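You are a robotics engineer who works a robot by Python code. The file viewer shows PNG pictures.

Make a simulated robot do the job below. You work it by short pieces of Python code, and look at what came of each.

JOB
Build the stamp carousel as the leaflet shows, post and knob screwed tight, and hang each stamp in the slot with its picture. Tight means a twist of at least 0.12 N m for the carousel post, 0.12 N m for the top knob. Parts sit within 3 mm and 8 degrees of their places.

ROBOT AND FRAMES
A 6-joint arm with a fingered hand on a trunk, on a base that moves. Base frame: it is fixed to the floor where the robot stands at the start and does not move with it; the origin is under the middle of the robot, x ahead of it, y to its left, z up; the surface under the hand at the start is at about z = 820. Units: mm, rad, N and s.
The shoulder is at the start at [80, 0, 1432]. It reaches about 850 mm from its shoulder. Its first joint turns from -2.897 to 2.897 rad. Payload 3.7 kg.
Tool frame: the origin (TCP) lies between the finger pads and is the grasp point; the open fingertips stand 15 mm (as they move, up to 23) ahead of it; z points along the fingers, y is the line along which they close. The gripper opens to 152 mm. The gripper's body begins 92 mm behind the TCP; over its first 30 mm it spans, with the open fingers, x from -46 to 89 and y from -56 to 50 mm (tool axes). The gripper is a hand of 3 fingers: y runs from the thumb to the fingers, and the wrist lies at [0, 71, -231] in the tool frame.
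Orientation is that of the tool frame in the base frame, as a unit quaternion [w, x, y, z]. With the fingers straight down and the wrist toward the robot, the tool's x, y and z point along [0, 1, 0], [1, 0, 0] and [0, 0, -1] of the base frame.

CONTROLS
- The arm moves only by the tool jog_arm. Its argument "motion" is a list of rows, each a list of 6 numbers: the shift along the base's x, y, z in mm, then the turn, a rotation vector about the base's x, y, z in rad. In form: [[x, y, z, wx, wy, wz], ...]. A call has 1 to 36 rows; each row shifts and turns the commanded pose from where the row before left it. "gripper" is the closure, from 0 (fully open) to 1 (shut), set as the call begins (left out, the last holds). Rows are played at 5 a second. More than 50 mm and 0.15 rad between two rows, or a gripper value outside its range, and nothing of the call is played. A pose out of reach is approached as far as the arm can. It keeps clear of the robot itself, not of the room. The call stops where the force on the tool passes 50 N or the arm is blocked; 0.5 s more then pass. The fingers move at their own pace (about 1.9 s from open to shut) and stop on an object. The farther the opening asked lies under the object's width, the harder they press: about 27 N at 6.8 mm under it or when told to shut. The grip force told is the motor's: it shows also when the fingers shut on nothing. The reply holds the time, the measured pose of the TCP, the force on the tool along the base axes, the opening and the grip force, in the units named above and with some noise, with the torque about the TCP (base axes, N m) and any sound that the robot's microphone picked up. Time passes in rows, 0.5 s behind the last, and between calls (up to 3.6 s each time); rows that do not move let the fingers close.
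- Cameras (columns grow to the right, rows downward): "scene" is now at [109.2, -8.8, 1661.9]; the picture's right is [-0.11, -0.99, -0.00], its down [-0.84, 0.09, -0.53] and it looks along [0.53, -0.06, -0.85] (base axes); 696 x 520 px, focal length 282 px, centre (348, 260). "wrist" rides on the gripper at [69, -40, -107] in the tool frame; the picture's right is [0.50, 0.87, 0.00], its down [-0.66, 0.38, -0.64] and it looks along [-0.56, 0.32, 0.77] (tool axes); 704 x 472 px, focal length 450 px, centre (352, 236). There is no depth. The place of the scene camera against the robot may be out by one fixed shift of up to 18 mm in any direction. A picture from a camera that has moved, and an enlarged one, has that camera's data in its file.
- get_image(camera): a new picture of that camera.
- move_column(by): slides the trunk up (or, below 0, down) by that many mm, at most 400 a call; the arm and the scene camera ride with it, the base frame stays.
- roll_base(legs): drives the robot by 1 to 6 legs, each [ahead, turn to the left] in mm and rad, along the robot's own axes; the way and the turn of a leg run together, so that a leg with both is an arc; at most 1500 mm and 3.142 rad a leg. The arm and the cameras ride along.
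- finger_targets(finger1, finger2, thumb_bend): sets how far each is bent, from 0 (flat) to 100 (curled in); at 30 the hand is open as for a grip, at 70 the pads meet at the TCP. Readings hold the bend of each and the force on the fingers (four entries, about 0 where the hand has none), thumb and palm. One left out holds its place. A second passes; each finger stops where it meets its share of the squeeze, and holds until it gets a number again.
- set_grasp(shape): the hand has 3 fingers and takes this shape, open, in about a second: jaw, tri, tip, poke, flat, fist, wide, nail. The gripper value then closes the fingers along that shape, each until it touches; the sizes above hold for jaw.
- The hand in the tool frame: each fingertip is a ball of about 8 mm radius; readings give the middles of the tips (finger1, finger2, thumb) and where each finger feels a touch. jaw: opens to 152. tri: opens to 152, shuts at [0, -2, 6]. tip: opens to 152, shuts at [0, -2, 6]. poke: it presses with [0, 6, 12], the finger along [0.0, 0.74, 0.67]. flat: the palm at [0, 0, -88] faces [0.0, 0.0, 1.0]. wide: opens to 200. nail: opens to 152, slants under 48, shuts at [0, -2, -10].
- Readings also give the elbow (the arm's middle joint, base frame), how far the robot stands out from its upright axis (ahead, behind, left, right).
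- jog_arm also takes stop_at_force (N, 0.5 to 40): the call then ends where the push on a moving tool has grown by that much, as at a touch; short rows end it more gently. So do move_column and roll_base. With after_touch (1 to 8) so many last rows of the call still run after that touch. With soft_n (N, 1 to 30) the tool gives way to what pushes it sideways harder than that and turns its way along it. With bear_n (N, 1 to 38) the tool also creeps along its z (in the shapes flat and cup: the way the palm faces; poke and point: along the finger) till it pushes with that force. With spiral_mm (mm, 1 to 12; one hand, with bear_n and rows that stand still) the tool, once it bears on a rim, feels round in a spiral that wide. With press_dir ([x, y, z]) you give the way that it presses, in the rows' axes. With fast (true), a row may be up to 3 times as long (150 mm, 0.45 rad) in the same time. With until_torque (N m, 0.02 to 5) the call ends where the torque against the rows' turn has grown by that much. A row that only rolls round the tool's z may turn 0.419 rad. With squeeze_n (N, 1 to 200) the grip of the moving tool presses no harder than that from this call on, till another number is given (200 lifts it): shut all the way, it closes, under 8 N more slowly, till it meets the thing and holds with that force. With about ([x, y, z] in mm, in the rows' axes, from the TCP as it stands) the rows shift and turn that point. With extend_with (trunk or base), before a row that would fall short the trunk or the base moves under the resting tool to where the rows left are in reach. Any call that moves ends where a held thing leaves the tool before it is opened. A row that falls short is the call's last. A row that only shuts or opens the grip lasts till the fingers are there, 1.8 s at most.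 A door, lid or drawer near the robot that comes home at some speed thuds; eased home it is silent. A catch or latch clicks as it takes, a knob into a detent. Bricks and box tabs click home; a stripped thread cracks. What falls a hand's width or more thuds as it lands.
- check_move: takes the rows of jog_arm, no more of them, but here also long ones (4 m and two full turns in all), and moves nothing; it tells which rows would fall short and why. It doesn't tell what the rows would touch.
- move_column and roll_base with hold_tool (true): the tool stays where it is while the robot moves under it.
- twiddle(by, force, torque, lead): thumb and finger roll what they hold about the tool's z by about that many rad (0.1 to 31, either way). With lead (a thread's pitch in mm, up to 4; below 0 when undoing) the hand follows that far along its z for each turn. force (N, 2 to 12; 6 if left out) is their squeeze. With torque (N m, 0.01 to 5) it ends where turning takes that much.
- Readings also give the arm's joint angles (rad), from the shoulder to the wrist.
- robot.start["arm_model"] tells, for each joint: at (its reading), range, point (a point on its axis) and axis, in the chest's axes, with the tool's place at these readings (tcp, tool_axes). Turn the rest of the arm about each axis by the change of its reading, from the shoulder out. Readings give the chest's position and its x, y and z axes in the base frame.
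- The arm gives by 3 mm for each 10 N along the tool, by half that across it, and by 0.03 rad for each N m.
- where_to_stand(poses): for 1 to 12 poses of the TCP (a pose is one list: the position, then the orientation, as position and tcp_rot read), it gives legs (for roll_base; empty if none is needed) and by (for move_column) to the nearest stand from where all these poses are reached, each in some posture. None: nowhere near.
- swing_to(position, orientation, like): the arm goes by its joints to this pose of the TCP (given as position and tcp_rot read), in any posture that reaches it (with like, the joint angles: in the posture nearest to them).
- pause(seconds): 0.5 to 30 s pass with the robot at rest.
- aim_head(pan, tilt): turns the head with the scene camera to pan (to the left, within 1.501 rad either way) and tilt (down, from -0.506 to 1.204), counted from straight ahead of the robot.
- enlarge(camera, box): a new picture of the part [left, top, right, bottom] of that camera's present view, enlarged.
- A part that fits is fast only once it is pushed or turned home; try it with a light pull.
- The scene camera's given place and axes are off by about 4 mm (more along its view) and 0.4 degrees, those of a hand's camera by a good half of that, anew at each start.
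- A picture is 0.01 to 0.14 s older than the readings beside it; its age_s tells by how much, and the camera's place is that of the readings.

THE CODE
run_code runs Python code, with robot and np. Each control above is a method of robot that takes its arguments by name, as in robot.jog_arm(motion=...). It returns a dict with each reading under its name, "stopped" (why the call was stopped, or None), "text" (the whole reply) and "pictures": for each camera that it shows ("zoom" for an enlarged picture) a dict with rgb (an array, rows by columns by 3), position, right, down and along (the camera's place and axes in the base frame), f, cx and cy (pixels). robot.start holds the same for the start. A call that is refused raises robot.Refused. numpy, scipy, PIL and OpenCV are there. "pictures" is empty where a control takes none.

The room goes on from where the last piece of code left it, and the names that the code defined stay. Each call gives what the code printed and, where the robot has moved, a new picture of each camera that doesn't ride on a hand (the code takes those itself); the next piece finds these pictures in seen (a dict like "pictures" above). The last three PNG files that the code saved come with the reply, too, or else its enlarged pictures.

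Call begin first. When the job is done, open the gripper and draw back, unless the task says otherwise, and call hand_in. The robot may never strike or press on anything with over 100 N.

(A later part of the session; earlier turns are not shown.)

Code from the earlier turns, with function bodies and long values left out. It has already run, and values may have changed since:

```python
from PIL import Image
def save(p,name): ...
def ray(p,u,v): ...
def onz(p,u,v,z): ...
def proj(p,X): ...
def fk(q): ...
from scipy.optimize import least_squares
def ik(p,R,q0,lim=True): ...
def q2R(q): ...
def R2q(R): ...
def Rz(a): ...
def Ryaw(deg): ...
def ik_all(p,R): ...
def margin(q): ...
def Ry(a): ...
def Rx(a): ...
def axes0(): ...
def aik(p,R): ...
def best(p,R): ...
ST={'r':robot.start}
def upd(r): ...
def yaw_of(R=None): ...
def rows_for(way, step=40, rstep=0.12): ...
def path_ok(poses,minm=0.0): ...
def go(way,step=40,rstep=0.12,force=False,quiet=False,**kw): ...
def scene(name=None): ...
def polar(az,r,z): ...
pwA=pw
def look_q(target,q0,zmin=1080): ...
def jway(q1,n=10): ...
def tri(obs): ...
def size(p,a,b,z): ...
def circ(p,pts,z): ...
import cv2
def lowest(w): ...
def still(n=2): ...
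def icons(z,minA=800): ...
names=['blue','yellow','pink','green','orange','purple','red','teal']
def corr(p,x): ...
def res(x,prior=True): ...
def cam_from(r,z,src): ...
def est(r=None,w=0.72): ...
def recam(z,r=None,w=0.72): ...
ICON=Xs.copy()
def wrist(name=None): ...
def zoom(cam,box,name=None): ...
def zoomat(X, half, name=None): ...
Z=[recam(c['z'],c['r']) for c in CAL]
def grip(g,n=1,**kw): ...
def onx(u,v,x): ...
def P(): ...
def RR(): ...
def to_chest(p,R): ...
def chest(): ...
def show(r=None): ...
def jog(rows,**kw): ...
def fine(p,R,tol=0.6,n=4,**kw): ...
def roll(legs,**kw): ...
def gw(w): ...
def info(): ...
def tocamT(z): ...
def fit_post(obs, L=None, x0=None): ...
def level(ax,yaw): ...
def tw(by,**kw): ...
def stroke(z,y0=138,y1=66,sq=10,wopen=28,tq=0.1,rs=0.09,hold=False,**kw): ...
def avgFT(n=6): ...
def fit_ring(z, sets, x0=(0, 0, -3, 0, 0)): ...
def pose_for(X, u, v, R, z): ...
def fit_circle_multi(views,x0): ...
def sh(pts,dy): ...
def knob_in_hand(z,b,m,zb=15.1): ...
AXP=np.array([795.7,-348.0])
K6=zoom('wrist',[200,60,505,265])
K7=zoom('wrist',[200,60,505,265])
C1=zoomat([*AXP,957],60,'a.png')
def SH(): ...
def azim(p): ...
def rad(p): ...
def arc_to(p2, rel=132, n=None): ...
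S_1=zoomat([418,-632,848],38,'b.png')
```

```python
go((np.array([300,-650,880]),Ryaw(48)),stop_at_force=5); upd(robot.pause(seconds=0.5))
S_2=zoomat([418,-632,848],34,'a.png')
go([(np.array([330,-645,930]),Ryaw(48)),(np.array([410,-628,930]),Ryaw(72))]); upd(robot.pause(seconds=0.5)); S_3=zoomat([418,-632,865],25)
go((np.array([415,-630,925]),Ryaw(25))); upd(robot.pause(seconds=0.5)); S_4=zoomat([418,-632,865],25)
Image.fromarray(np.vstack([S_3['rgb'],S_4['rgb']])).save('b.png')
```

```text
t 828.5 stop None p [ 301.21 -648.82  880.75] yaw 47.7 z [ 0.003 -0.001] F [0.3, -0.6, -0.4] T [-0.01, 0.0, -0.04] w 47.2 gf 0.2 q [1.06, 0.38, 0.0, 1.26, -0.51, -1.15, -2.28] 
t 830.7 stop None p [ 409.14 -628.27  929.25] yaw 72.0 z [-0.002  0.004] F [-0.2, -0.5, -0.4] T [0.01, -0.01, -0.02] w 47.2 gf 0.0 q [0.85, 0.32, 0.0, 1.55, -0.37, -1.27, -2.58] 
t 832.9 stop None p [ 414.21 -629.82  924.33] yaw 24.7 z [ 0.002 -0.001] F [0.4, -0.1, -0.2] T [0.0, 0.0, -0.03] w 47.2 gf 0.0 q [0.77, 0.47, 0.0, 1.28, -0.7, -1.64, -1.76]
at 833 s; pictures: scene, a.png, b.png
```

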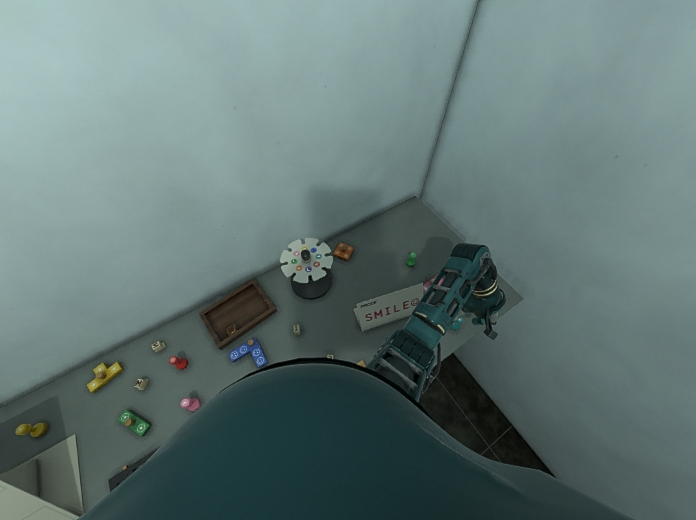

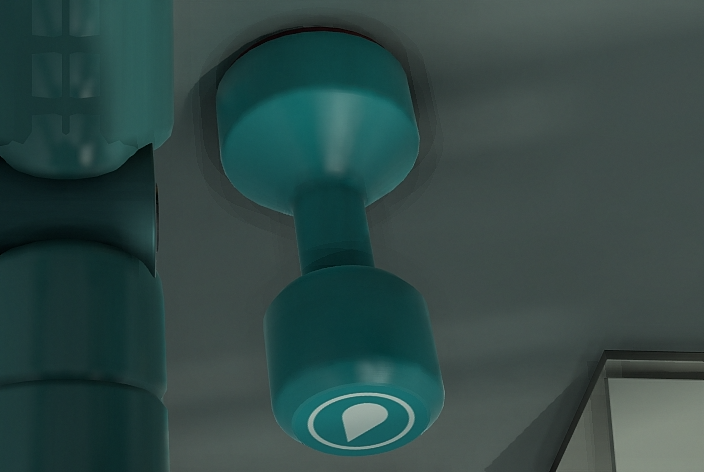

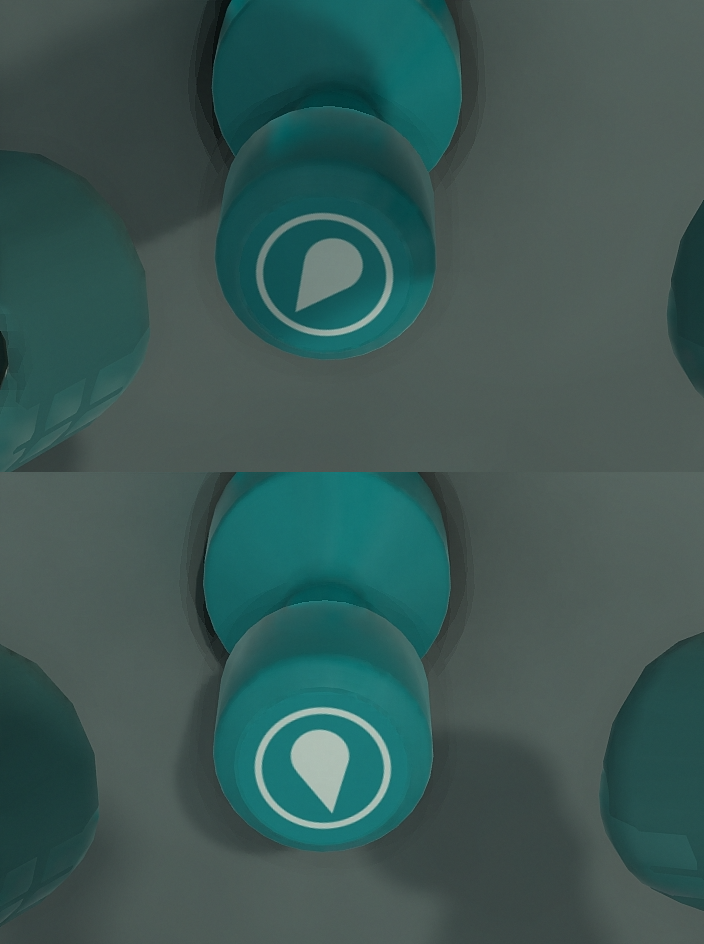

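```python
TS,e=tri([(S_2,361,421),(S_3,324.5,274),(S_4,322.5,768-472),(S_1,337,357)]); print(TS,e)
print('ring r',circ(S_4,[(254,296),(391,296),(323,235),(323,357)],TS[2]))
def axis_r(p,u,v,c):
    # closest approach of the ray to the vertical axis: radius, height
    o,d=ray(p,u,v); t=-((o[:2]-c[:2])@d[:2])/(d[:2]@d[:2]); X=o+t*d; return round(float(np.linalg.norm(X[:2]-c[:2])),2),round(float(X[2]),1)
def front_z(p,u,v,c,r_):
    o,d=ray(p,u,v); a=d[:2]@d[:2]; b=2*(o[:2]-c[:2])@d[:2]; cc=np.sum((o[:2]-c[:2])**2)-r_*r_; t=(-b-np.sqrt(b*b-4*a*cc))/(2*a); return round(float((o+t*d)[2]),1)
for n,uv in dict(footL=(217,110),footR=(415,115),neckL=(298,245),neckR=(370,240),headL=(266,350),headR=(437,345),hl2=(264,322),hl3=(272,405),hr3=(444,395)).items(): print(n,axis_r(S_2,*uv,TS))
print('foot bottom',front_z(S_2,310,27,TS,15),'foot top',front_z(S_2,316,89,TS,15.2),'neck bottom',front_z(S_2,328,183,TS,5.1),'head bottom',front_z(S_2,341,265,TS,11.7),'head top edge',front_z(S_2,354,362,TS,11.7),'neck seen to',front_z(S_2,341,265,TS,5.1),front_z(S_2,338,249,TS,5.1))
```

```text
[ 416.476 -634.601  877.602] [0.22, 0.44, 0.09, 0.53]
ring r (array([ 416.551, -634.627]), np.float64(6.916744911010622), np.float64(0.004604915344813776))
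footL (14.76, 823.5)
footR (15.04, 829.4)
neckL (4.97, 849.4)
neckR (5.23, 850.0)
headL (11.09, 866.0)
headR (11.6, 868.1)
hl2 (10.96, 861.6)
hl3 (11.06, 874.2)
hr3 (11.24, 875.4)
foot bottom 821.5 foot top 833.9 neck bottom 843.0 head bottom 861.6 head top edge 876.0 neck seen to 857.0 854.4
at 833 s; pictures: none, as the robot has not moved
```

```python
STAMP={'teal':TS.copy()}
go((np.array([415,-630,1040]),Ryaw(52)))
go(arc_to([560,190,1040],rel=115))
print(azim(P()),rad(P()))
go((np.array([520,240,990]),Ryaw(150))); upd(robot.pause(seconds=0.5))
L1_=wrist('a.png')
```

```text
t 834.8 stop None p [ 414.95 -631.07 1039.62] yaw 52.2 z [-0.006 -0.001] F [-0.5, 0.3, 1.0] T [0.0, 0.01, 0.02] w 47.2 gf 0.1 q [0.79, 0.48, 0.0, 1.72, -0.57, -1.72, -2.41] 
t 842.5 stop None p [ 561.    192.02 1042.66] yaw 173.1 z [-0.005 -0.   ] F [-0.5, 0.2, 0.7] T [0.01, -0.01, -0.03] w 47.2 gf 0.1 q [-1.65, 0.44, 0.0, 1.79, -0.71, -1.91, -2.21] 
58.17578681044504 430.92634530266133
t 843.7 stop None p [522.77 238.72 988.53] yaw 150.1 z [0.012 0.001] F [-0.7, 0.9, -0.1] T [0.01, 0.0, 0.04] w 47.2 gf 0.1 q [-1.78, 0.55, 0.0, 1.39, -0.77, -2.0, -1.62]
at 844 s; pictures: scene, a.png
```

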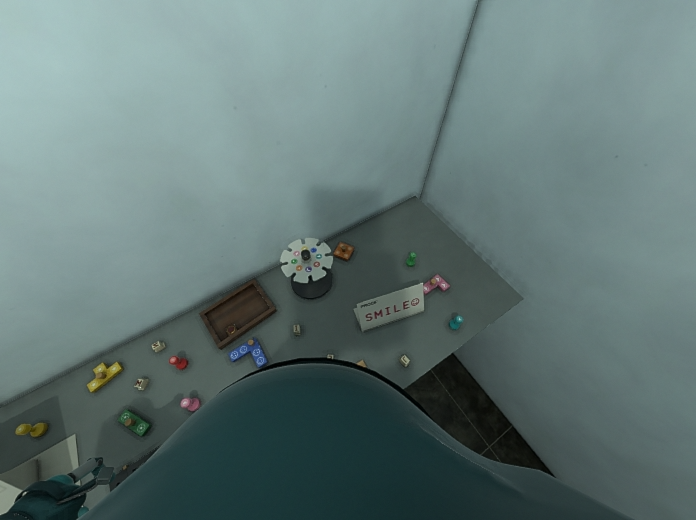

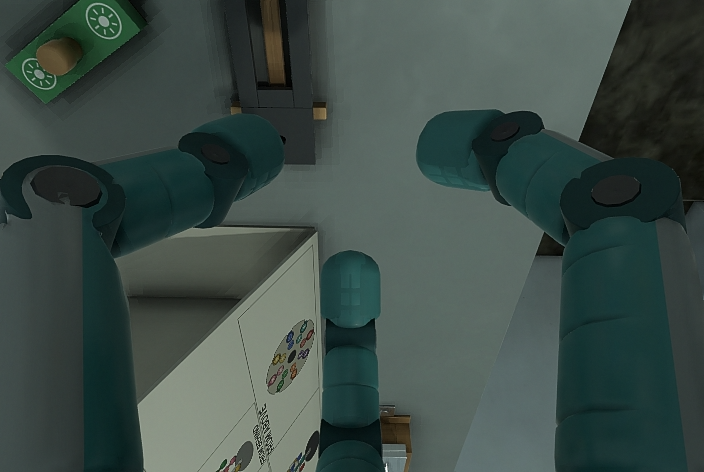

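```python
go((np.array([430,325,960]),Ryaw(165))); upd(robot.pause(seconds=0.5))
L2_=wrist('a.png')
print(tri([(L1_,292,356),(pwA,430,342)]))
```

```text
t 845.6 stop None p [430.75 326.36 960.15] yaw 164.7 z [-0.003 -0.002] F [-0.3, -0.6, -0.1] T [0.03, 0.01, -0.04] w 47.2 gf 0.0 q [-1.99, 0.74, 0.0, 0.91, -0.7, -1.77, -1.46] 
(array([573.167, 488.584, 865.464]), [0.45, 0.45])
at 846 s; pictures: scene, a.png
```

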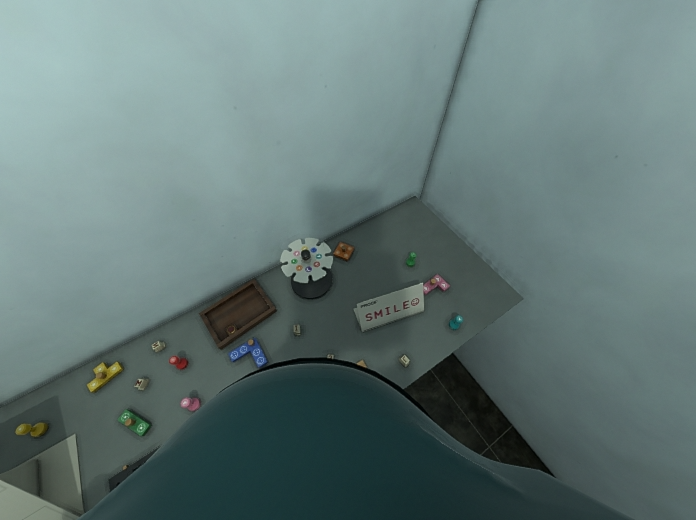

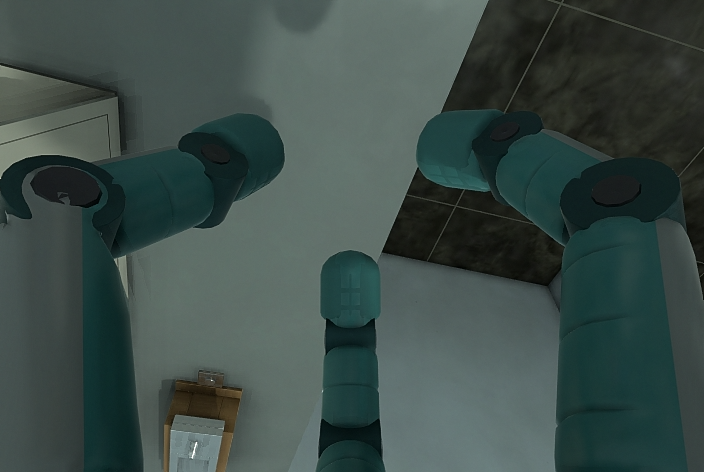

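```python
PN=np.array([573.2,488.6,865.5])
for yaw in (160,155,150,145):
    for (u,v) in ((230,330),):
        p=pose_for(PN,u,v,Ryaw(yaw),925); print(yaw,p,best(*to_chest(p,Ryaw(yaw)))[1])
p=pose_for(PN,230,330,Ryaw(145),925)
go((p,Ryaw(145)),stop_at_force=5); upd(robot.pause(seconds=0.5))
L3_=zoomat(PN,42,'a.png')
def rectify(p,O,ex,ey,half,n=800):
    g=(np.arange(n)-n/2+.5)*2*half/n; X=O[None,None]+g[None,:,None]*ex+g[:,None,None]*ey
    d=X-p['position']; z=d@p['along']; u=p['cx']+p['f']*(d@p['right'])/z-.5; v=p['cy']+p['f']*(d@p['down'])/z-.5
    return cv2.remap(p['rgb'],u.astype(np.float32),v.astype(np.float32),cv2.INTER_CUBIC)
Image.fromarray(rectify(L3_,PN,np.array([0,-1.,0]),-np.array([0.5,0,0.866]),45)).save('b.png')
```

```text
160 [526.615 346.909 925.   ] -9
155 [514.443 351.509 925.   ] -9
150 [502.718 357.151 925.   ] -9
145 [491.53  363.795 925.   ] -9
Traceback (most recent call last):
  File "code85", line 7, in <module>
    go((p,Ryaw(145)),stop_at_force=5); upd(robot.pause(seconds=0.5))
    ~~^^^^^^^^^^^^^^^^^^^^^^^^^^^^^^^
  File "code7", line 45, in go
    if not ok and not force: raise Exception('path '+str(info))
                             ^^^^^^^^^^^^^^^^^^^^^^^^^^^^^^^^^^
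Exception: path ('unreach', 1, array([471.145, 351.229, 936.925]))
at 846 s; pictures: none, as the robot has not moved
```

```python
def rectify(p,O,ex,ey,half,n=800):
    g=(np.arange(n)-n/2+.5)*2*half/n; X=O[None,None]+g[None,:,None]*ex+g[:,None,None]*ey
    d=X-p['position']; z=d@p['along']; u=p['cx']+p['f']*(d@p['right'])/z-.5; v=p['cy']+p['f']*(d@p['down'])/z-.5
    return cv2.remap(p['rgb'],u.astype(np.float32),v.astype(np.float32),cv2.INTER_CUBIC)
go((np.array([445,310,975]),Ryaw(142)),stop_at_force=5); upd(robot.pause(seconds=0.5))
L3_=zoomat(PN,36,'a.png')
Image.fromarray(rectify(L3_,PN,np.array([0,-1.,0]),-np.array([0.5,0,0.866]),45)).save('b.png')
```

```text
t 847.7 stop None p [445.16 310.61 974.93] yaw 142.2 z [-0.004  0.003] F [-0.2, -0.2, 0.2] T [0.02, 0.02, 0.01] w 47.2 gf 0.0 q [-1.94, 0.78, 0.0, 0.88, -0.64, -1.99, -1.18]
at 848 s; pictures: scene, a.png, b.png
```

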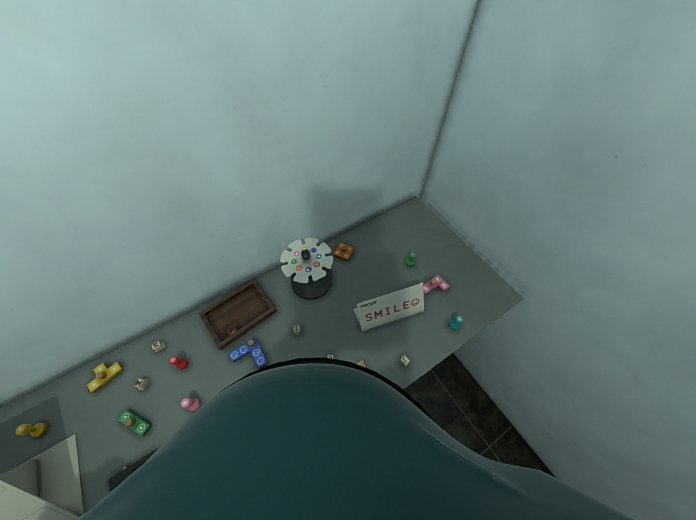

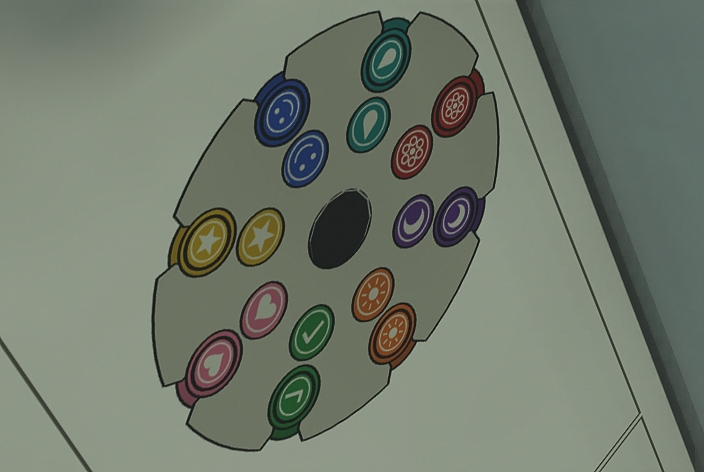

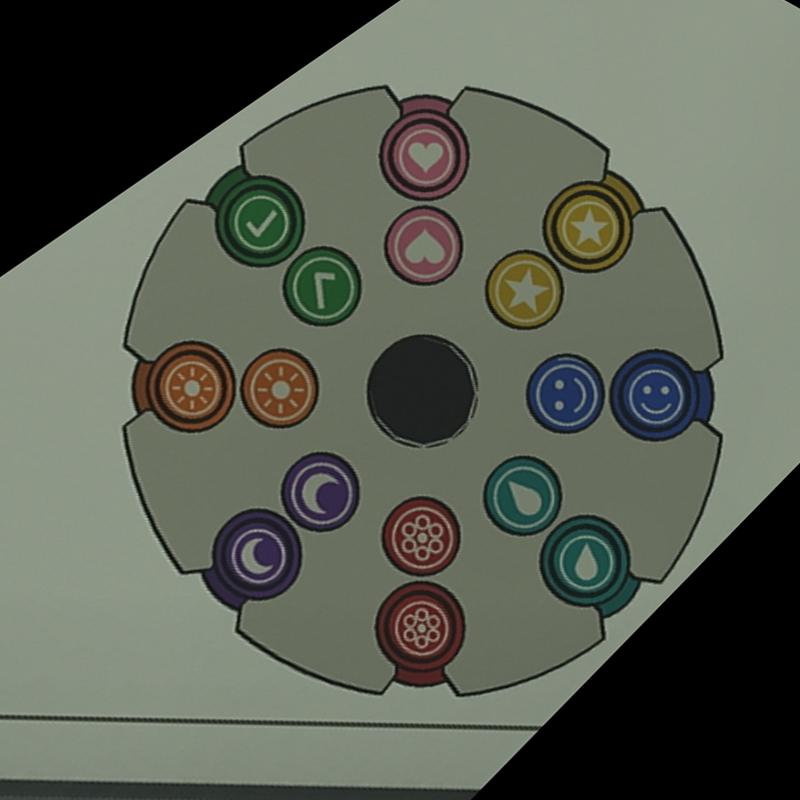

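```python
from scipy.signal import fftconvolve
EX=np.array([1.,0,0]); EY=np.array([0,1.,0])
def ring_map(p,O,half,r0,w,res=0.2):
    n=int(2*half/res); im=rectify(p,np.array(O,float),EX,EY,half,n).astype(float)
    wh=np.log(im.min(2)+8)
    k=int((r0+2*w)/res)+2; g=np.arange(-k,k+1)*res; rr=np.hypot(*np.meshgrid(g,g)); an=np.arctan2(*np.meshgrid(g,g))
    def band(a): m=np.exp(-((rr-a)/(w*0.4))**2); return m/m.sum()
    c0=fftconvolve(wh,band(r0),'same'); c1=fftconvolve(wh,band(r0-w*1.1),'same'); c2=fftconvolve(wh,band(r0+w*1.1),'same')
    s=np.minimum(c0-c1,c0-c2); s[:k]=0; s[-k:]=0; s[:,:k]=0; s[:,-k:]=0
    return im,s,(np.arange(n)-n/2+.5)*2*half/n
def find_top(p,guess,half=22):
    im,s,g=ring_map(p,guess,half,6.55,0.8,0.1); i,j=np.unravel_index(np.argmax(s),s.shape)
    return np.array([guess[0]+g[j],guess[1]+g[i],guess[2]]),round(float(s[i,j]),2)
print([find_top(p,TS+[3,-2,0]) for p in (S_3,S_4,S_2)])
COL={}
for k,nm in enumerate(names):
    im=rectify(Z[9],ICON[k],EX,EY,10,100).astype(float); g=(np.arange(100)-49.5)*.2; rr=np.hypot(*np.meshgrid(g,g))
    c=im[(rr>8.8)&(rr<9.4)].mean(0); COL[nm]=c/c.sum()
    if k==7: print([(round(a,1),round(im[(rr>a-.1)&(rr<a+.1)].min(1).mean())) for a in np.arange(6.6,9.8,.2)])
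def find_disc(p,guess,z=957.2,verbose=True):
    O=np.array([guess[0],guess[1],z]); im,s,g=ring_map(p,O,62,7.8,0.95,0.2); pts=[]; s=s.copy(); G=np.meshgrid(g,g)
    for it in range(8):
        i,j=np.unravel_index(np.argmax(s),s.shape); sc=s[i,j]
        if sc<0.16: break
        rr=np.hypot(G[0]-g[j],G[1]-g[i]); s[rr<12]=0
        c=np.median(im[(rr>8.7)&(rr<9.4)],0); c=c/c.sum(); d={k:np.linalg.norm(c-COL[nm]) for k,nm in enumerate(names)}; k=min(d,key=d.get)
        if d[k]<0.07 and abs(np.hypot(g[j],g[i])-37)<9: pts.append((k,O[0]+g[j],O[1]+g[i],sc))
    if len(pts)<2: print('icons',pts); return None
    def f(x): return np.array([[x[0]+37.05*np.cos(x[2]+k*np.pi/4)-X,x[1]+37.05*np.sin(x[2]+k*np.pi/4)-Y] for k,X,Y,_ in pts]).ravel()
    a0=np.arctan2(pts[0][2]-O[1],pts[0][1]-O[0])-pts[0][0]*np.pi/4
    sl=least_squares(f,[O[0],O[1],a0]); rms=np.sqrt(np.mean(sl.fun**2))
    if verbose: print('disc',sl.x[:2].round(2),'blue at %.1f'%(np.degrees(sl.x[2])%360),'rms %.2f'%rms,[(names[k],round(float(sc),2)) for k,_,_,sc in pts])
    return dict(c=sl.x[:2],a=np.degrees(sl.x[2])%360,rms=rms,n=len(pts))
for z in (955,957,959): DS=find_disc(C1,AXP,z)
go((np.array([470,270,1040]),Ryaw(172)))
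go(arc_to([412,-632,1040]))
go((np.array([414,-633,925]),Ryaw(52))); upd(robot.pause(seconds=0.5)); z=zoomat(TS,25,'a.png'); print(find_top(z,TS))
```

```text
[(array([ 416.326, -634.851,  877.602]), 1.38), (array([ 416.626, -634.551,  877.602]), 1.44), (array([ 416.426, -634.451,  877.602]), 1.37)]
[(np.float64(6.6), 56), (np.float64(6.8), 87), (np.float64(7.0), 114), (np.float64(7.2), 138), (np.float64(7.4), 155), (np.float64(7.6), 151), (np.float64(7.8), 133), (np.float64(8.0), 110), (np.float64(8.2), 81), (np.float64(8.4), 52), (np.float64(8.6), 41), (np.float64(8.8), 41), (np.float64(9.0), 42), (np.float64(9.2), 47), (np.float64(9.4), 70), (np.float64(9.6), 98), (np.float64(9.8), 117)]
disc [ 795.87 -347.03] blue at 295.3 rms 0.16 [('red', 0.79), ('teal', 0.79), ('orange', 0.66), ('green', 0.65), ('yellow', 0.61), ('blue', 0.59), ('pink', 0.26)]
disc [ 795.07 -347.95] blue at 295.3 rms 0.25 [('green', 0.56), ('red', 0.55), ('blue', 0.54), ('teal', 0.53), ('yellow', 0.48), ('orange', 0.43), ('pink', 0.22)]
disc [ 794.27 -348.92] blue at 295.4 rms 0.50 [('blue', 0.48), ('green', 0.46), ('yellow', 0.32), ('red', 0.28), ('teal', 0.23), ('orange', 0.18), ('pink', 0.17)]
t 849.7 stop None p [ 469.07  269.98 1040.02] yaw 171.9 z [ 0.006 -0.001] F [0.3, 0.0, 0.4] T [0.01, 0.01, 0.02] w 47.2 gf 0.1 q [-1.91, 0.58, 0.0, 1.53, -0.78, -1.97, -1.94] 
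t 858.4 stop None p [ 409.53 -630.76 1036.72] yaw 51.7 z [0.009 0.003] F [0.2, 0.3, -0.2] T [0.06, -0.02, 0.0] w 47.2 gf 0.1 q [0.81, 0.47, 0.0, 1.72, -0.55, -1.72, -2.4] 
t 859.5 stop None p [ 412.42 -632.27  926.77] yaw 52.2 z [-0.003  0.003] F [-0.3, 0.5, -0.9] T [0.01, -0.03, 0.01] w 47.2 gf 0.0 q [0.8, 0.38, 0.0, 1.44, -0.56, -1.4, -2.21] 
(array([ 416.626, -634.751,  877.602]), 1.41)
at 860 s; pictures: scene, a.png
```

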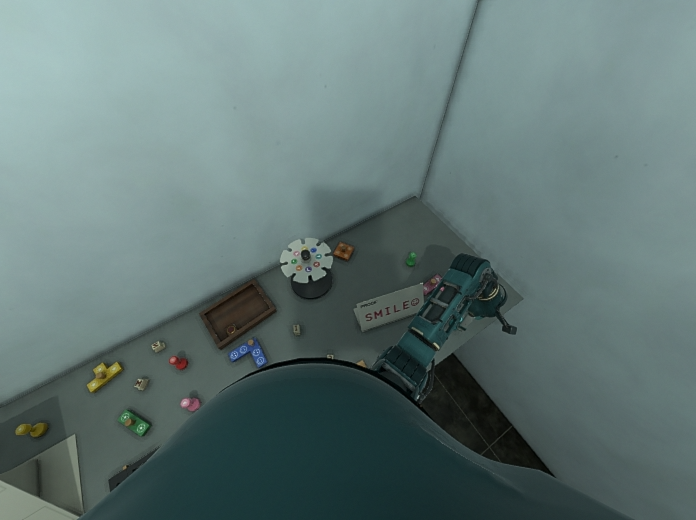

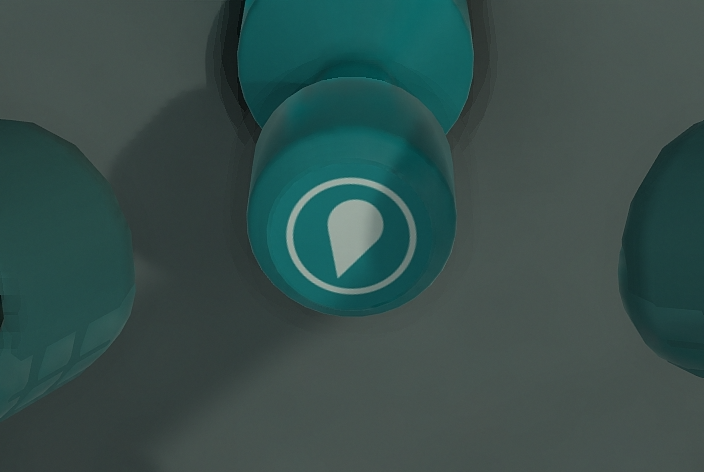

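```python
import inspect
_src_ring=7.5
def find_disc(p,guess,z=956.3,verbose=True):
    O=np.array([guess[0],guess[1],z]); im,s,g=ring_map(p,O,62,7.5,0.95,0.2); pts=[]; s=s.copy(); G=np.meshgrid(g,g)
    for it in range(10):
        i,j=np.unravel_index(np.argmax(s),s.shape); sc=s[i,j]
        if sc<0.2: break
        rr=np.hypot(G[0]-g[j],G[1]-g[i]); s[rr<12]=0
        c=np.median(im[(rr>8.5)&(rr<9.2)],0); c=c/c.sum(); d={k:np.linalg.norm(c-COL[nm]) for k,nm in enumerate(names)}; k=min(d,key=d.get)
        if d[k]<0.07 and abs(np.hypot(g[j],g[i])-37)<7 and k not in [q[0] for q in pts]: pts.append((k,O[0]+g[j],O[1]+g[i],sc))
    if len(pts)<2: print('icons',pts); return None
    def f(x): return np.array([[x[0]+37.05*np.cos(x[2]+k*np.pi/4)-X,x[1]+37.05*np.sin(x[2]+k*np.pi/4)-Y] for k,X,Y,_ in pts]).ravel()
    a0=np.arctan2(pts[0][2]-O[1],pts[0][1]-O[0])-pts[0][0]*np.pi/4
    sl=least_squares(f,[O[0],O[1],a0]); rms=np.sqrt(np.mean(sl.fun**2))
    if verbose: print('disc',sl.x[:2].round(2),'blue at %.1f'%(np.degrees(sl.x[2])%360),'rms %.2f'%rms,[(names[k],round(float(sc),2)) for k,_,_,sc in pts])
    return dict(c=sl.x[:2],a=np.degrees(sl.x[2])%360,rms=rms,n=len(pts))
def top_in_hand(z,zt):
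    cam=tocamT(z); cam['rgb']=z['rgb']
    return find_top(cam,np.array([0,0,zt]),half=16)
HOLD={}
def pick(T,R,name,w=35,sq=8):
    grip(gw(w),5)
    go((np.array([T[0],T[1],900]),R),step=15,stop_at_force=3,quiet=True); fine([T[0],T[1],897],R,tol=0.7,n=2)
    go((np.array([T[0],T[1],874.5]),R),step=10,stop_at_force=2.5,quiet=True)
    if ST['r']['stopped']: return False
    e=fine([T[0],T[1],874.5],R,tol=0.8,n=2)
    grip(1.0,8,squeeze_n=5); grip(1.0,4,squeeze_n=sq); show()
    zt=P()[2]-877.6; HOLD['zt']=zt
    a=zoom('wrist',[250,120,455,280]); print('before lift',top_in_hand(a,zt))
    jog([[0,0,3]]*3+[[0,0,8]]*3+[[0]*6]*3); show(); info()
    b=zoom('wrist',[250,120,455,280]); HOLD['top'],sc=top_in_hand(b,zt); print('lifted',HOLD['top'],sc)
    Image.fromarray(np.hstack([a['rgb'],b['rgb']])).save('a.png'); return True
pick(np.array([416.6,-634.7]),Ryaw(52),'teal'); wrist('b.png')
```

```text
t 869.3 stop None p [ 416.68 -634.27  873.74] yaw 52.2 z [-0.003  0.004] F [0.19, 0.12, 0.08] T [0.0, 0.0, 0.02] w 19.0 gf 7.8 q [0.79, 0.39, 0.0, 1.22, -0.6, -1.23, -2.09] 
before lift (array([-0.45 ,  1.85 , -3.862]), 1.42)
t 871.2 stop None p [ 416.99 -634.07  907.59] yaw 52.1 z [-0.002  0.002] F [-0.01, -0.12, 0.03] T [0.0, 0.02, 0.0] w 19.0 gf 8.1 q [0.79, 0.39, 0.0, 1.35, -0.58, -1.34, -2.16] 
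{'mean force': [-0.01, -0.12, 0.03], 'bend': [66.0, 65.0, 65.0], 'finger forces': [7.2, 6.5, 0.0, 0.0, 6.6, 0.1], 'fingertips': [[14.2, 7.7, 5.9], [-15.8, 8.5, 5.5], [0.0, -16.0, 6.0]], 'touch': [[9.3, 5.5, 6.0], [-10.1, 6.8, 4.8], [0.6, -9.3, 6.1]]}
lifted [-0.45   1.95  -3.862] 1.4
at 871 s; pictures: scene, a.png, b.png
```

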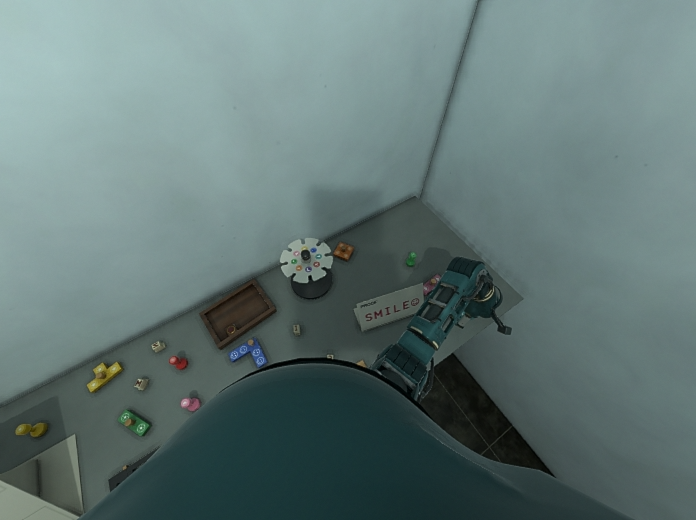

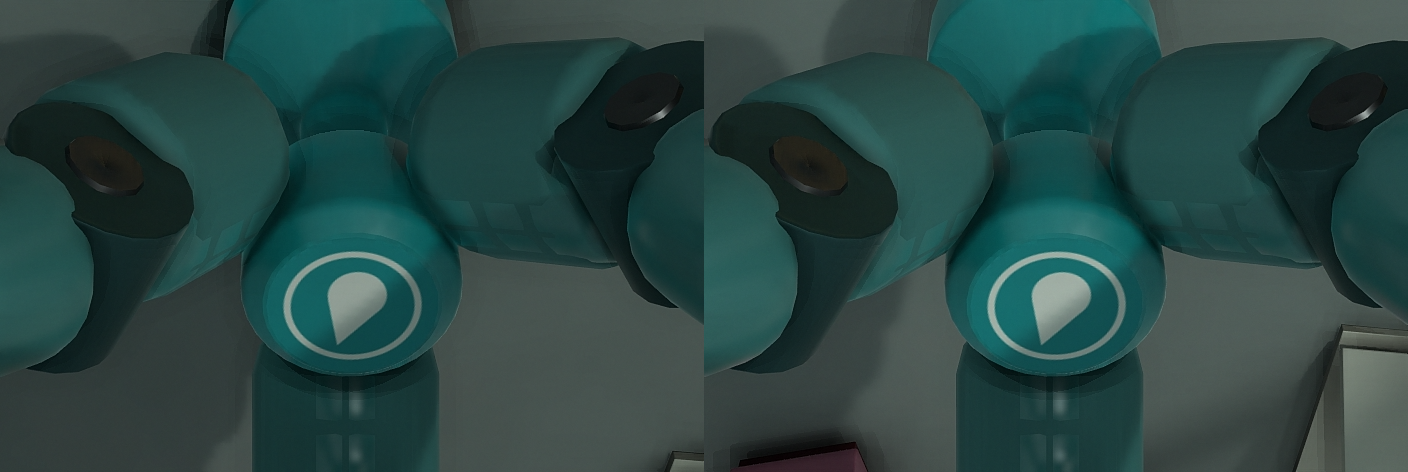

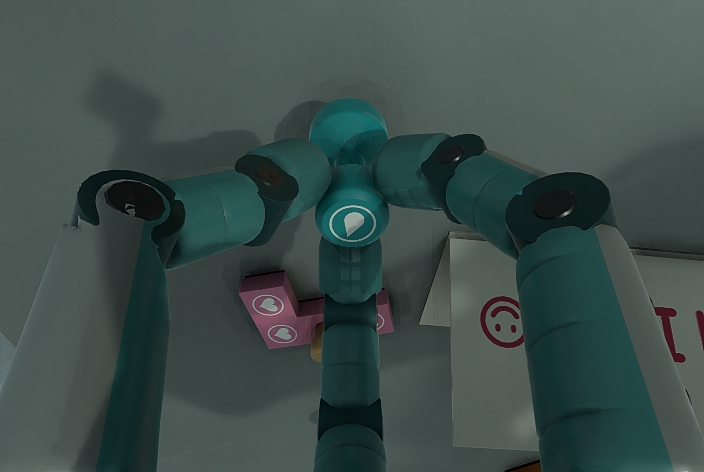

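```python
DS=find_disc(C1,AXP)
def slot_dir(name,D): a=np.radians(D['a']+45*names.index(name)); return np.array([np.cos(a),np.sin(a),0]),np.degrees(a)%360
def neck_tool(): return np.array([HOLD['top'][0]*0.6,HOLD['top'][1]*0.6,HOLD['zt']+27.6])
def tcp_for(D,ang,r_,zneck,R): return np.array([D['c'][0]+r_*np.cos(np.radians(ang)),D['c'][1]+r_*np.sin(np.radians(ang)),zneck])-R@neck_tool()
d,th=slot_dir('teal',DS); print(th)
go((P()*[1,1,0]+[0,0,1010],RR()),step=20)
R_=Ryaw(115); p=tcp_for(DS,th,112,985,R_)
go(arc_to(p,rel=115-azim(p)),step=25)
go((tcp_for(DS,th,105,954.5,R_),R_),step=10,stop_at_force=3); upd(robot.pause(seconds=0.5))
z=zoomat([*DS['c'],956],55,'a.png'); D_=find_disc(z,DS['c']); wrist('b.png')
```

```text
disc [ 795.35 -347.5 ] blue at 295.3 rms 0.07 [('teal', 1.35), ('red', 1.16), ('orange', 1.13), ('yellow', 0.98), ('green', 0.84), ('blue', 0.67), ('purple', 0.48), ('pink', 0.36)]
250.32883014703043
t 872.8 stop None p [ 414.28 -634.45 1010.41] yaw 52.1 z [-0.001 -0.003] F [0.0, -0.6, -0.2] T [0.03, 0.03, 0.0] w 19.5 gf 7.6 q [0.8, 0.45, 0.0, 1.65, -0.56, -1.64, -2.35] 
t 877.0 stop None p [ 759.82 -455.14 1007.8 ] yaw 114.9 z [0.001 0.002] F [0.2, -0.2, 0.2] T [-0.02, -0.03, 0.02] w 19.2 gf 7.9 q [0.03, 0.52, 0.0, 1.5, -0.39, -1.44, -2.57] 
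t 878.8 stop None p [ 760.61 -449.26  978.27] yaw 114.8 z [0.    0.002] F [-0.2, 0.1, -0.4] T [-0.02, 0.02, 0.01] w 19.2 gf 8.8 q [0.01, 0.49, 0.0, 1.44, -0.41, -1.36, -2.53] 
disc [ 795.53 -346.68] blue at 295.1 rms 0.18 [('teal', 1.32), ('red', 1.17), ('orange', 1.13), ('purple', 1.0)]
at 879 s; pictures: scene, a.png, b.png
```

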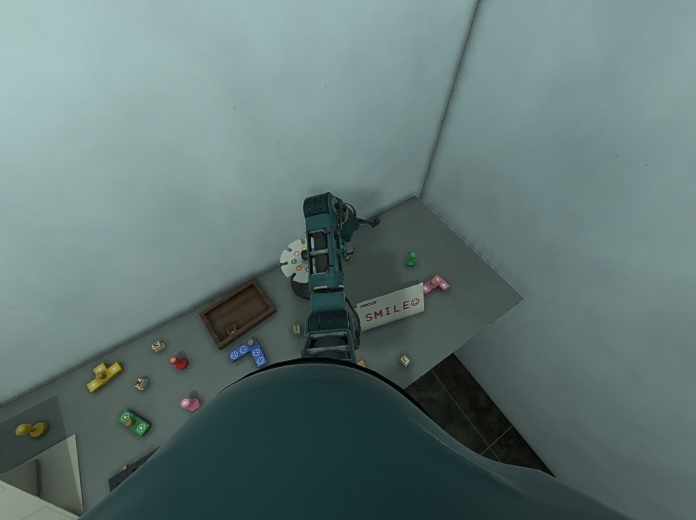

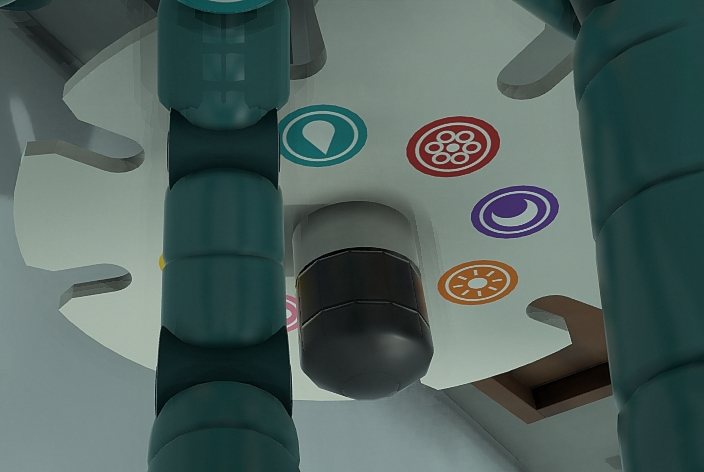

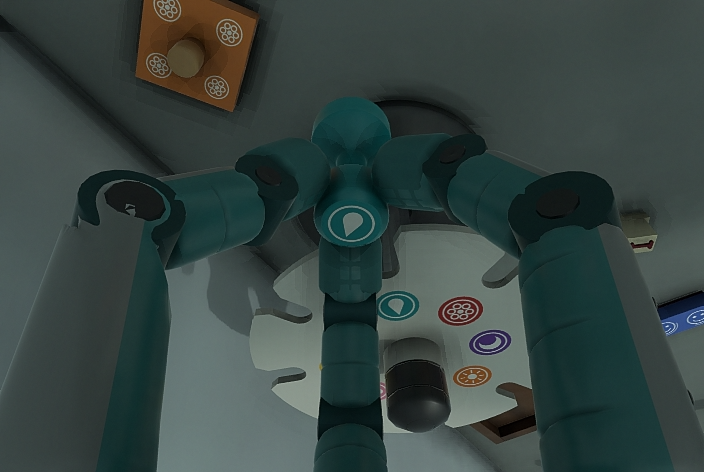

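```python
def polar_now(D):
    n=P()+RR()@neck_tool(); d=n[:2]-D['c']; return round(float(np.linalg.norm(d)),2),round(float(np.degrees(np.arctan2(d[1],d[0]))%360),2),round(float(n[2]),2)
D_=find_disc(z,DS['c'],956.8); d,th=slot_dir('teal',D_)
go((tcp_for(D_,th,88,954.8,R_),R_),step=6,stop_at_force=2); print(fine(tcp_for(D_,th,87,954.8,R_),R_,tol=0.8,n=2),polar_now(D_),th)
go((tcp_for(D_,th,72,954.8,R_),R_),step=2.5,stop_at_force=2); print(polar_now(D_)); wrist('a.png')
if not ST['r']['stopped']:
    go((tcp_for(D_,th,60,954.8,R_),R_),step=2,stop_at_force=2); print(polar_now(D_)); upd(robot.pause(seconds=0.5)); show()
    wrist('b.png'); z=zoom('wrist',[230,80,480,330],'c.png')
```

```text
disc [ 795.28 -347.33] blue at 295.0 rms 0.10 [('teal', 1.33), ('red', 1.17), ('orange', 1.1), ('purple', 1.0)]
t 880.6 stop None p [ 764.36 -429.91  977.63] yaw 115.1 z [-0.003 -0.002] F [-0.6, 0.6, 0.1] T [0.02, 0.02, 0.0] w 18.7 gf 8.5 q [-0.03, 0.48, 0.0, 1.47, -0.43, -1.39, -2.5] 
[-0.083 -0.06  -0.028] (86.99, 250.05, 954.83) 250.03496998983144
t 883.2 stop None p [ 771.22 -417.13  978.01] yaw 115.1 z [0.003 0.004] F [0.3, -0.2, -0.4] T [0.03, -0.03, 0.02] w 18.7 gf 8.3 q [-0.06, 0.48, 0.0, 1.47, -0.44, -1.4, -2.47] 
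(72.7, 250.52, 954.27)
t 885.1 stop None p [ 775.14 -404.72  979.6 ] yaw 115.1 z [-0.001 -0.004] F [-1.3, -0.3, 0.2] T [0.0, -0.04, 0.0] w 18.9 gf 7.9 q [-0.09, 0.48, 0.0, 1.48, -0.46, -1.42, -2.45] 
(59.9, 250.07, 955.86)
t 885.6 stop None p [ 775.26 -404.5   979.57] yaw 115.2 z [-0.001 -0.003] F [0.04, -0.09, -0.2] T [0.0, 0.01, -0.01] w 18.9 gf 8.0 q [-0.09, 0.48, 0.0, 1.48, -0.46, -1.42, -2.45]
at 886 s; pictures: scene, a.png, b.png, c.png
```

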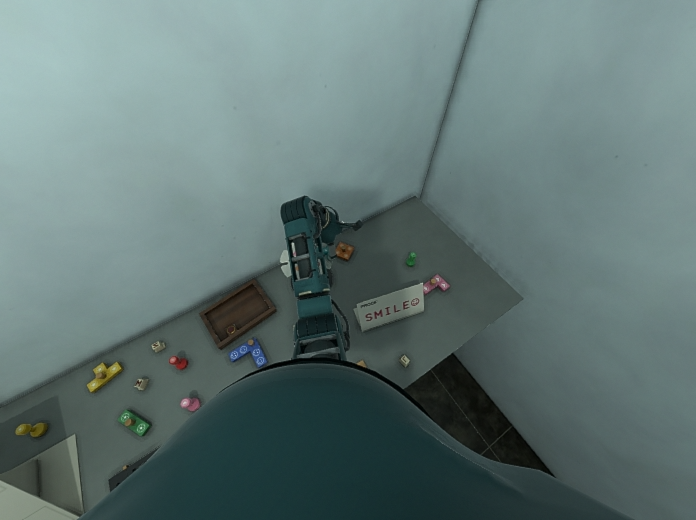

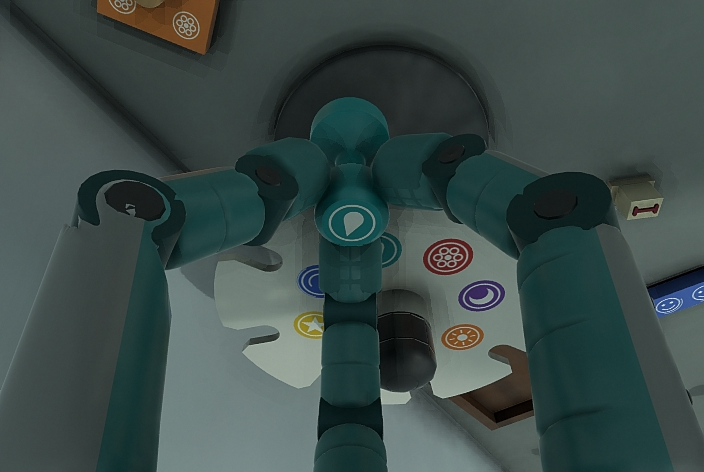

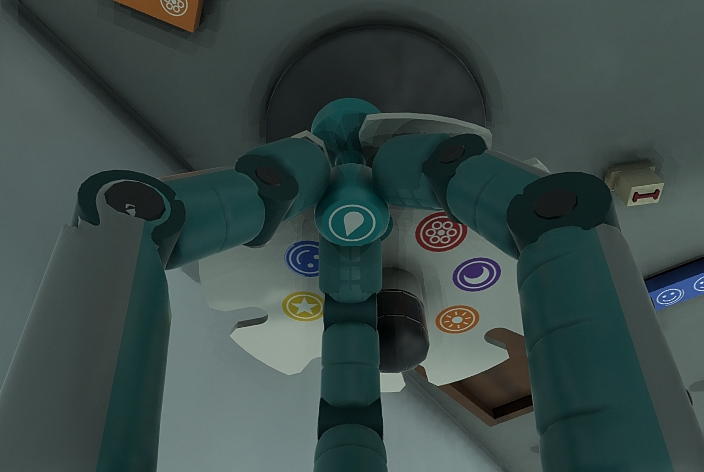

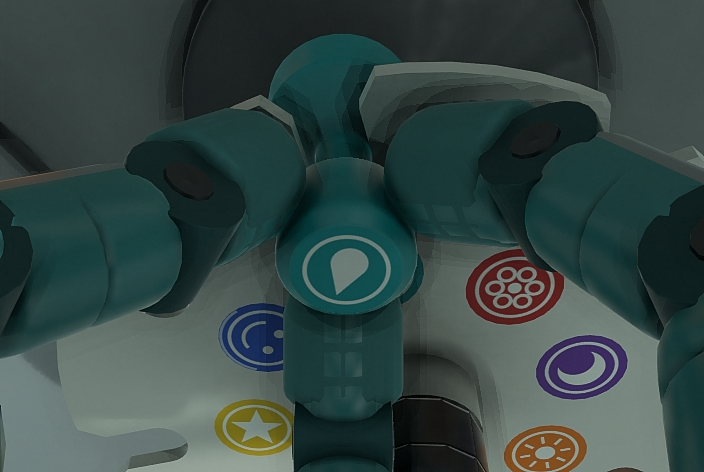

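```python
def set_down(D,th,R,w=33):
    p=tcp_for(D,th,59.8,947,R); r=go((p,R),step=1.0,stop_at_force=1.5,quiet=False); print('down',polar_now(D))
    upd(robot.pause(seconds=0.5)); show()
def let_go(w=33):
    grip(1.0,2,squeeze_n=4); grip(gw(w),5); info()
    go((P()+[0,0,14],RR()),step=4,stop_at_force=2.5,quiet=True); go((P()*[1,1,0]+[0,0,1040],RR()),step=15,stop_at_force=3,quiet=True)
set_down(D_,th,R_); z=zoom('wrist',[230,80,480,330],'a.png')
let_go()
def survey(D,name=None,yaw=112):
    grip(gw(70),1)
    R=Ryaw(yaw); p=pose_for([D['c'][0],D['c'][1],957],352,165,R,1065); go((p,R),quiet=True); upd(robot.pause(seconds=0.5))
    z=zoomat([D['c'][0],D['c'][1],962],82,name); return z,find_disc(z,D['c'],956.8)
z,DS=survey(D_,'b.png')
d,th=slot_dir('teal',DS)
for zt in (975,977,979):
    T,sc=find_top(z,np.r_[DS['c'],zt]+d*60.5,half=16); v=T[:2]-DS['c']; print(zt,T,sc,np.linalg.norm(v),np.degrees(np.arctan2(v[1],v[0]))%360,th)
```

```text
t 887.9 stop None p [ 774.63 -404.56  969.74] yaw 115.2 z [-0.002 -0.002] F [-0.5, 0.0, 0.9] T [0.03, -0.02, 0.0] w 18.9 gf 8.0 q [-0.09, 0.47, 0.0, 1.45, -0.46, -1.39, -2.44] 
down (59.9, 249.52, 946.0)
t 888.4 stop None p [ 774.87 -404.5   970.15] yaw 115.2 z [-0.001 -0.002] F [0.02, 0.01, 0.53] T [0.03, 0.0, 0.0] w 18.9 gf 8.2 q [-0.09, 0.47, 0.0, 1.45, -0.46, -1.39, -2.44] 
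{'mean force': [-0.33, -2.32, 0.58], 'bend': [61.0, 60.0, 61.0], 'finger forces': [0.0, 4.7, 0.1, 0.1, 0.1, 0.0], 'fingertips': [[21.3, 12.4, 5.8], [-22.5, 13.4, 5.3], [-0.1, -25.4, 5.2]], 'touch': [None, [-43.1, 32.4, -17.2], None]}
disc [ 795.15 -347.83] blue at 295.6 rms 0.11 [('red', 1.24), ('teal', 1.17), ('orange', 1.07), ('purple', 1.03), ('yellow', 1.0), ('green', 0.82), ('pink', 0.35)]
975 [ 773.979 -403.938  975.   ] 1.33 59.96753178176316 249.3257181318216 250.5738087891982
977 [ 773.379 -404.438  977.   ] 1.21 60.64838699513955 248.96215499670353 250.5738087891982
979 [ 772.779 -404.938  979.   ] 1.01 61.33162986769267 248.60667810050597 250.5738087891982
at 898 s; pictures: scene, a.png, b.png
```

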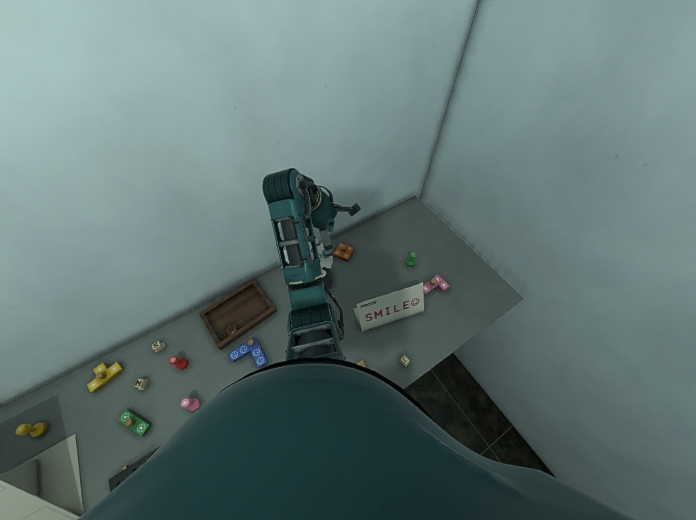

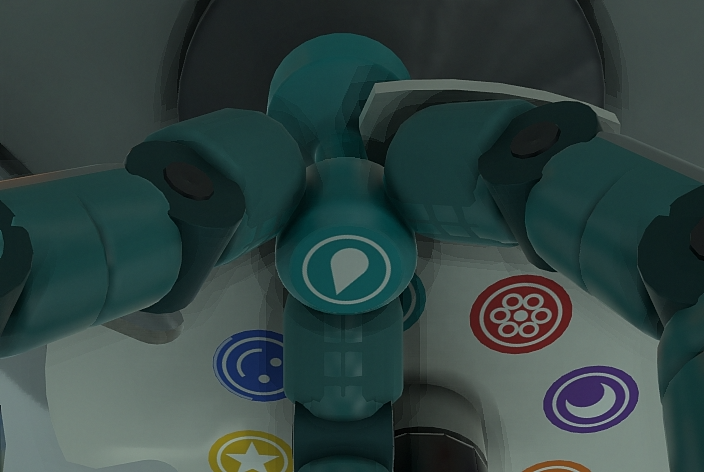

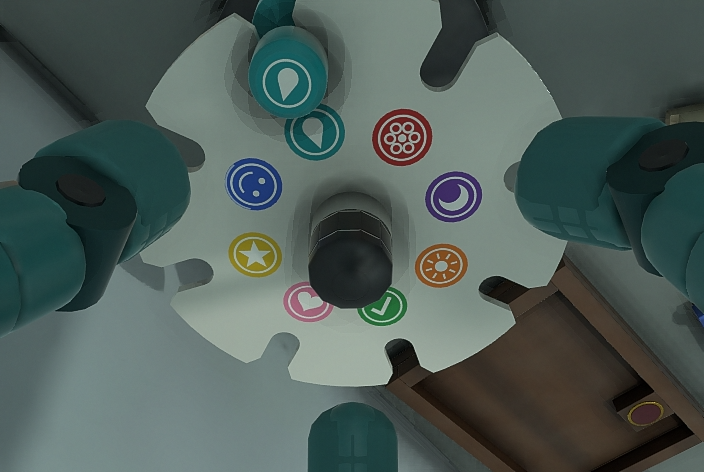

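```python
def look_at_stamp(guess,rel=132,name='c.png',z0=1040):
    g=np.array([guess[0],guess[1],877.6])
    go(arc_to([g[0],g[1],z0],rel=rel),quiet=True); R=Ryaw(azim(g)+rel)
    go((np.array([g[0],g[1],930]),R),quiet=True,stop_at_force=4) ; upd(robot.pause(seconds=0.5))
    z=zoomat(g,30,name); T,sc=find_top(z,g,half=24); print('top',T,sc,'yaw',round(yaw_of()),'r',round(rad(g)))
    return T,R,sc
grip(gw(40),1)
T,R,sc=look_at_stamp([765,101])
assert sc>0.5
pick(T,R,'red'); wrist('b.png')
```

```text
top [761.85  95.15 877.6 ] 1.08 yaw 165 r 512
t 918.7 stop None p [761.04  93.81 874.23] yaw 164.5 z [ 0.002 -0.003] F [-0.12, -0.18, 0.04] T [0.05, 0.03, 0.01] w 18.2 gf 5.9 q [-1.15, 0.52, 0.0, 1.0, -0.61, -1.14, -2.04] 
before lift (array([-1.35 ,  0.05 , -3.366]), 1.11)
t 921.0 stop None p [761.35  95.79 907.68] yaw 164.5 z [ 0.004 -0.002] F [-0.08, -0.16, -0.12] T [0.01, 0.02, 0.02] w 19.4 gf 5.0 q [-1.16, 0.51, 0.0, 1.15, -0.58, -1.26, -2.12] 
{'mean force': [-0.08, -0.16, -0.12], 'bend': [66.0, 65.0, 65.0], 'finger forces': [3.8, 6.3, 0.0, 0.0, 5.5, 0.0], 'fingertips': [[13.6, 8.0, 6.5], [-15.7, 9.9, 4.6], [-0.6, -17.6, 6.1]], 'touch': [[8.2, 4.7, 6.5], [-12.8, 5.7, 5.7], [-0.2, -10.9, 6.0]]}
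lifted [-1.35   0.25  -3.366] 1.1
at 921 s; pictures: scene, c.png, a.png, b.png
```

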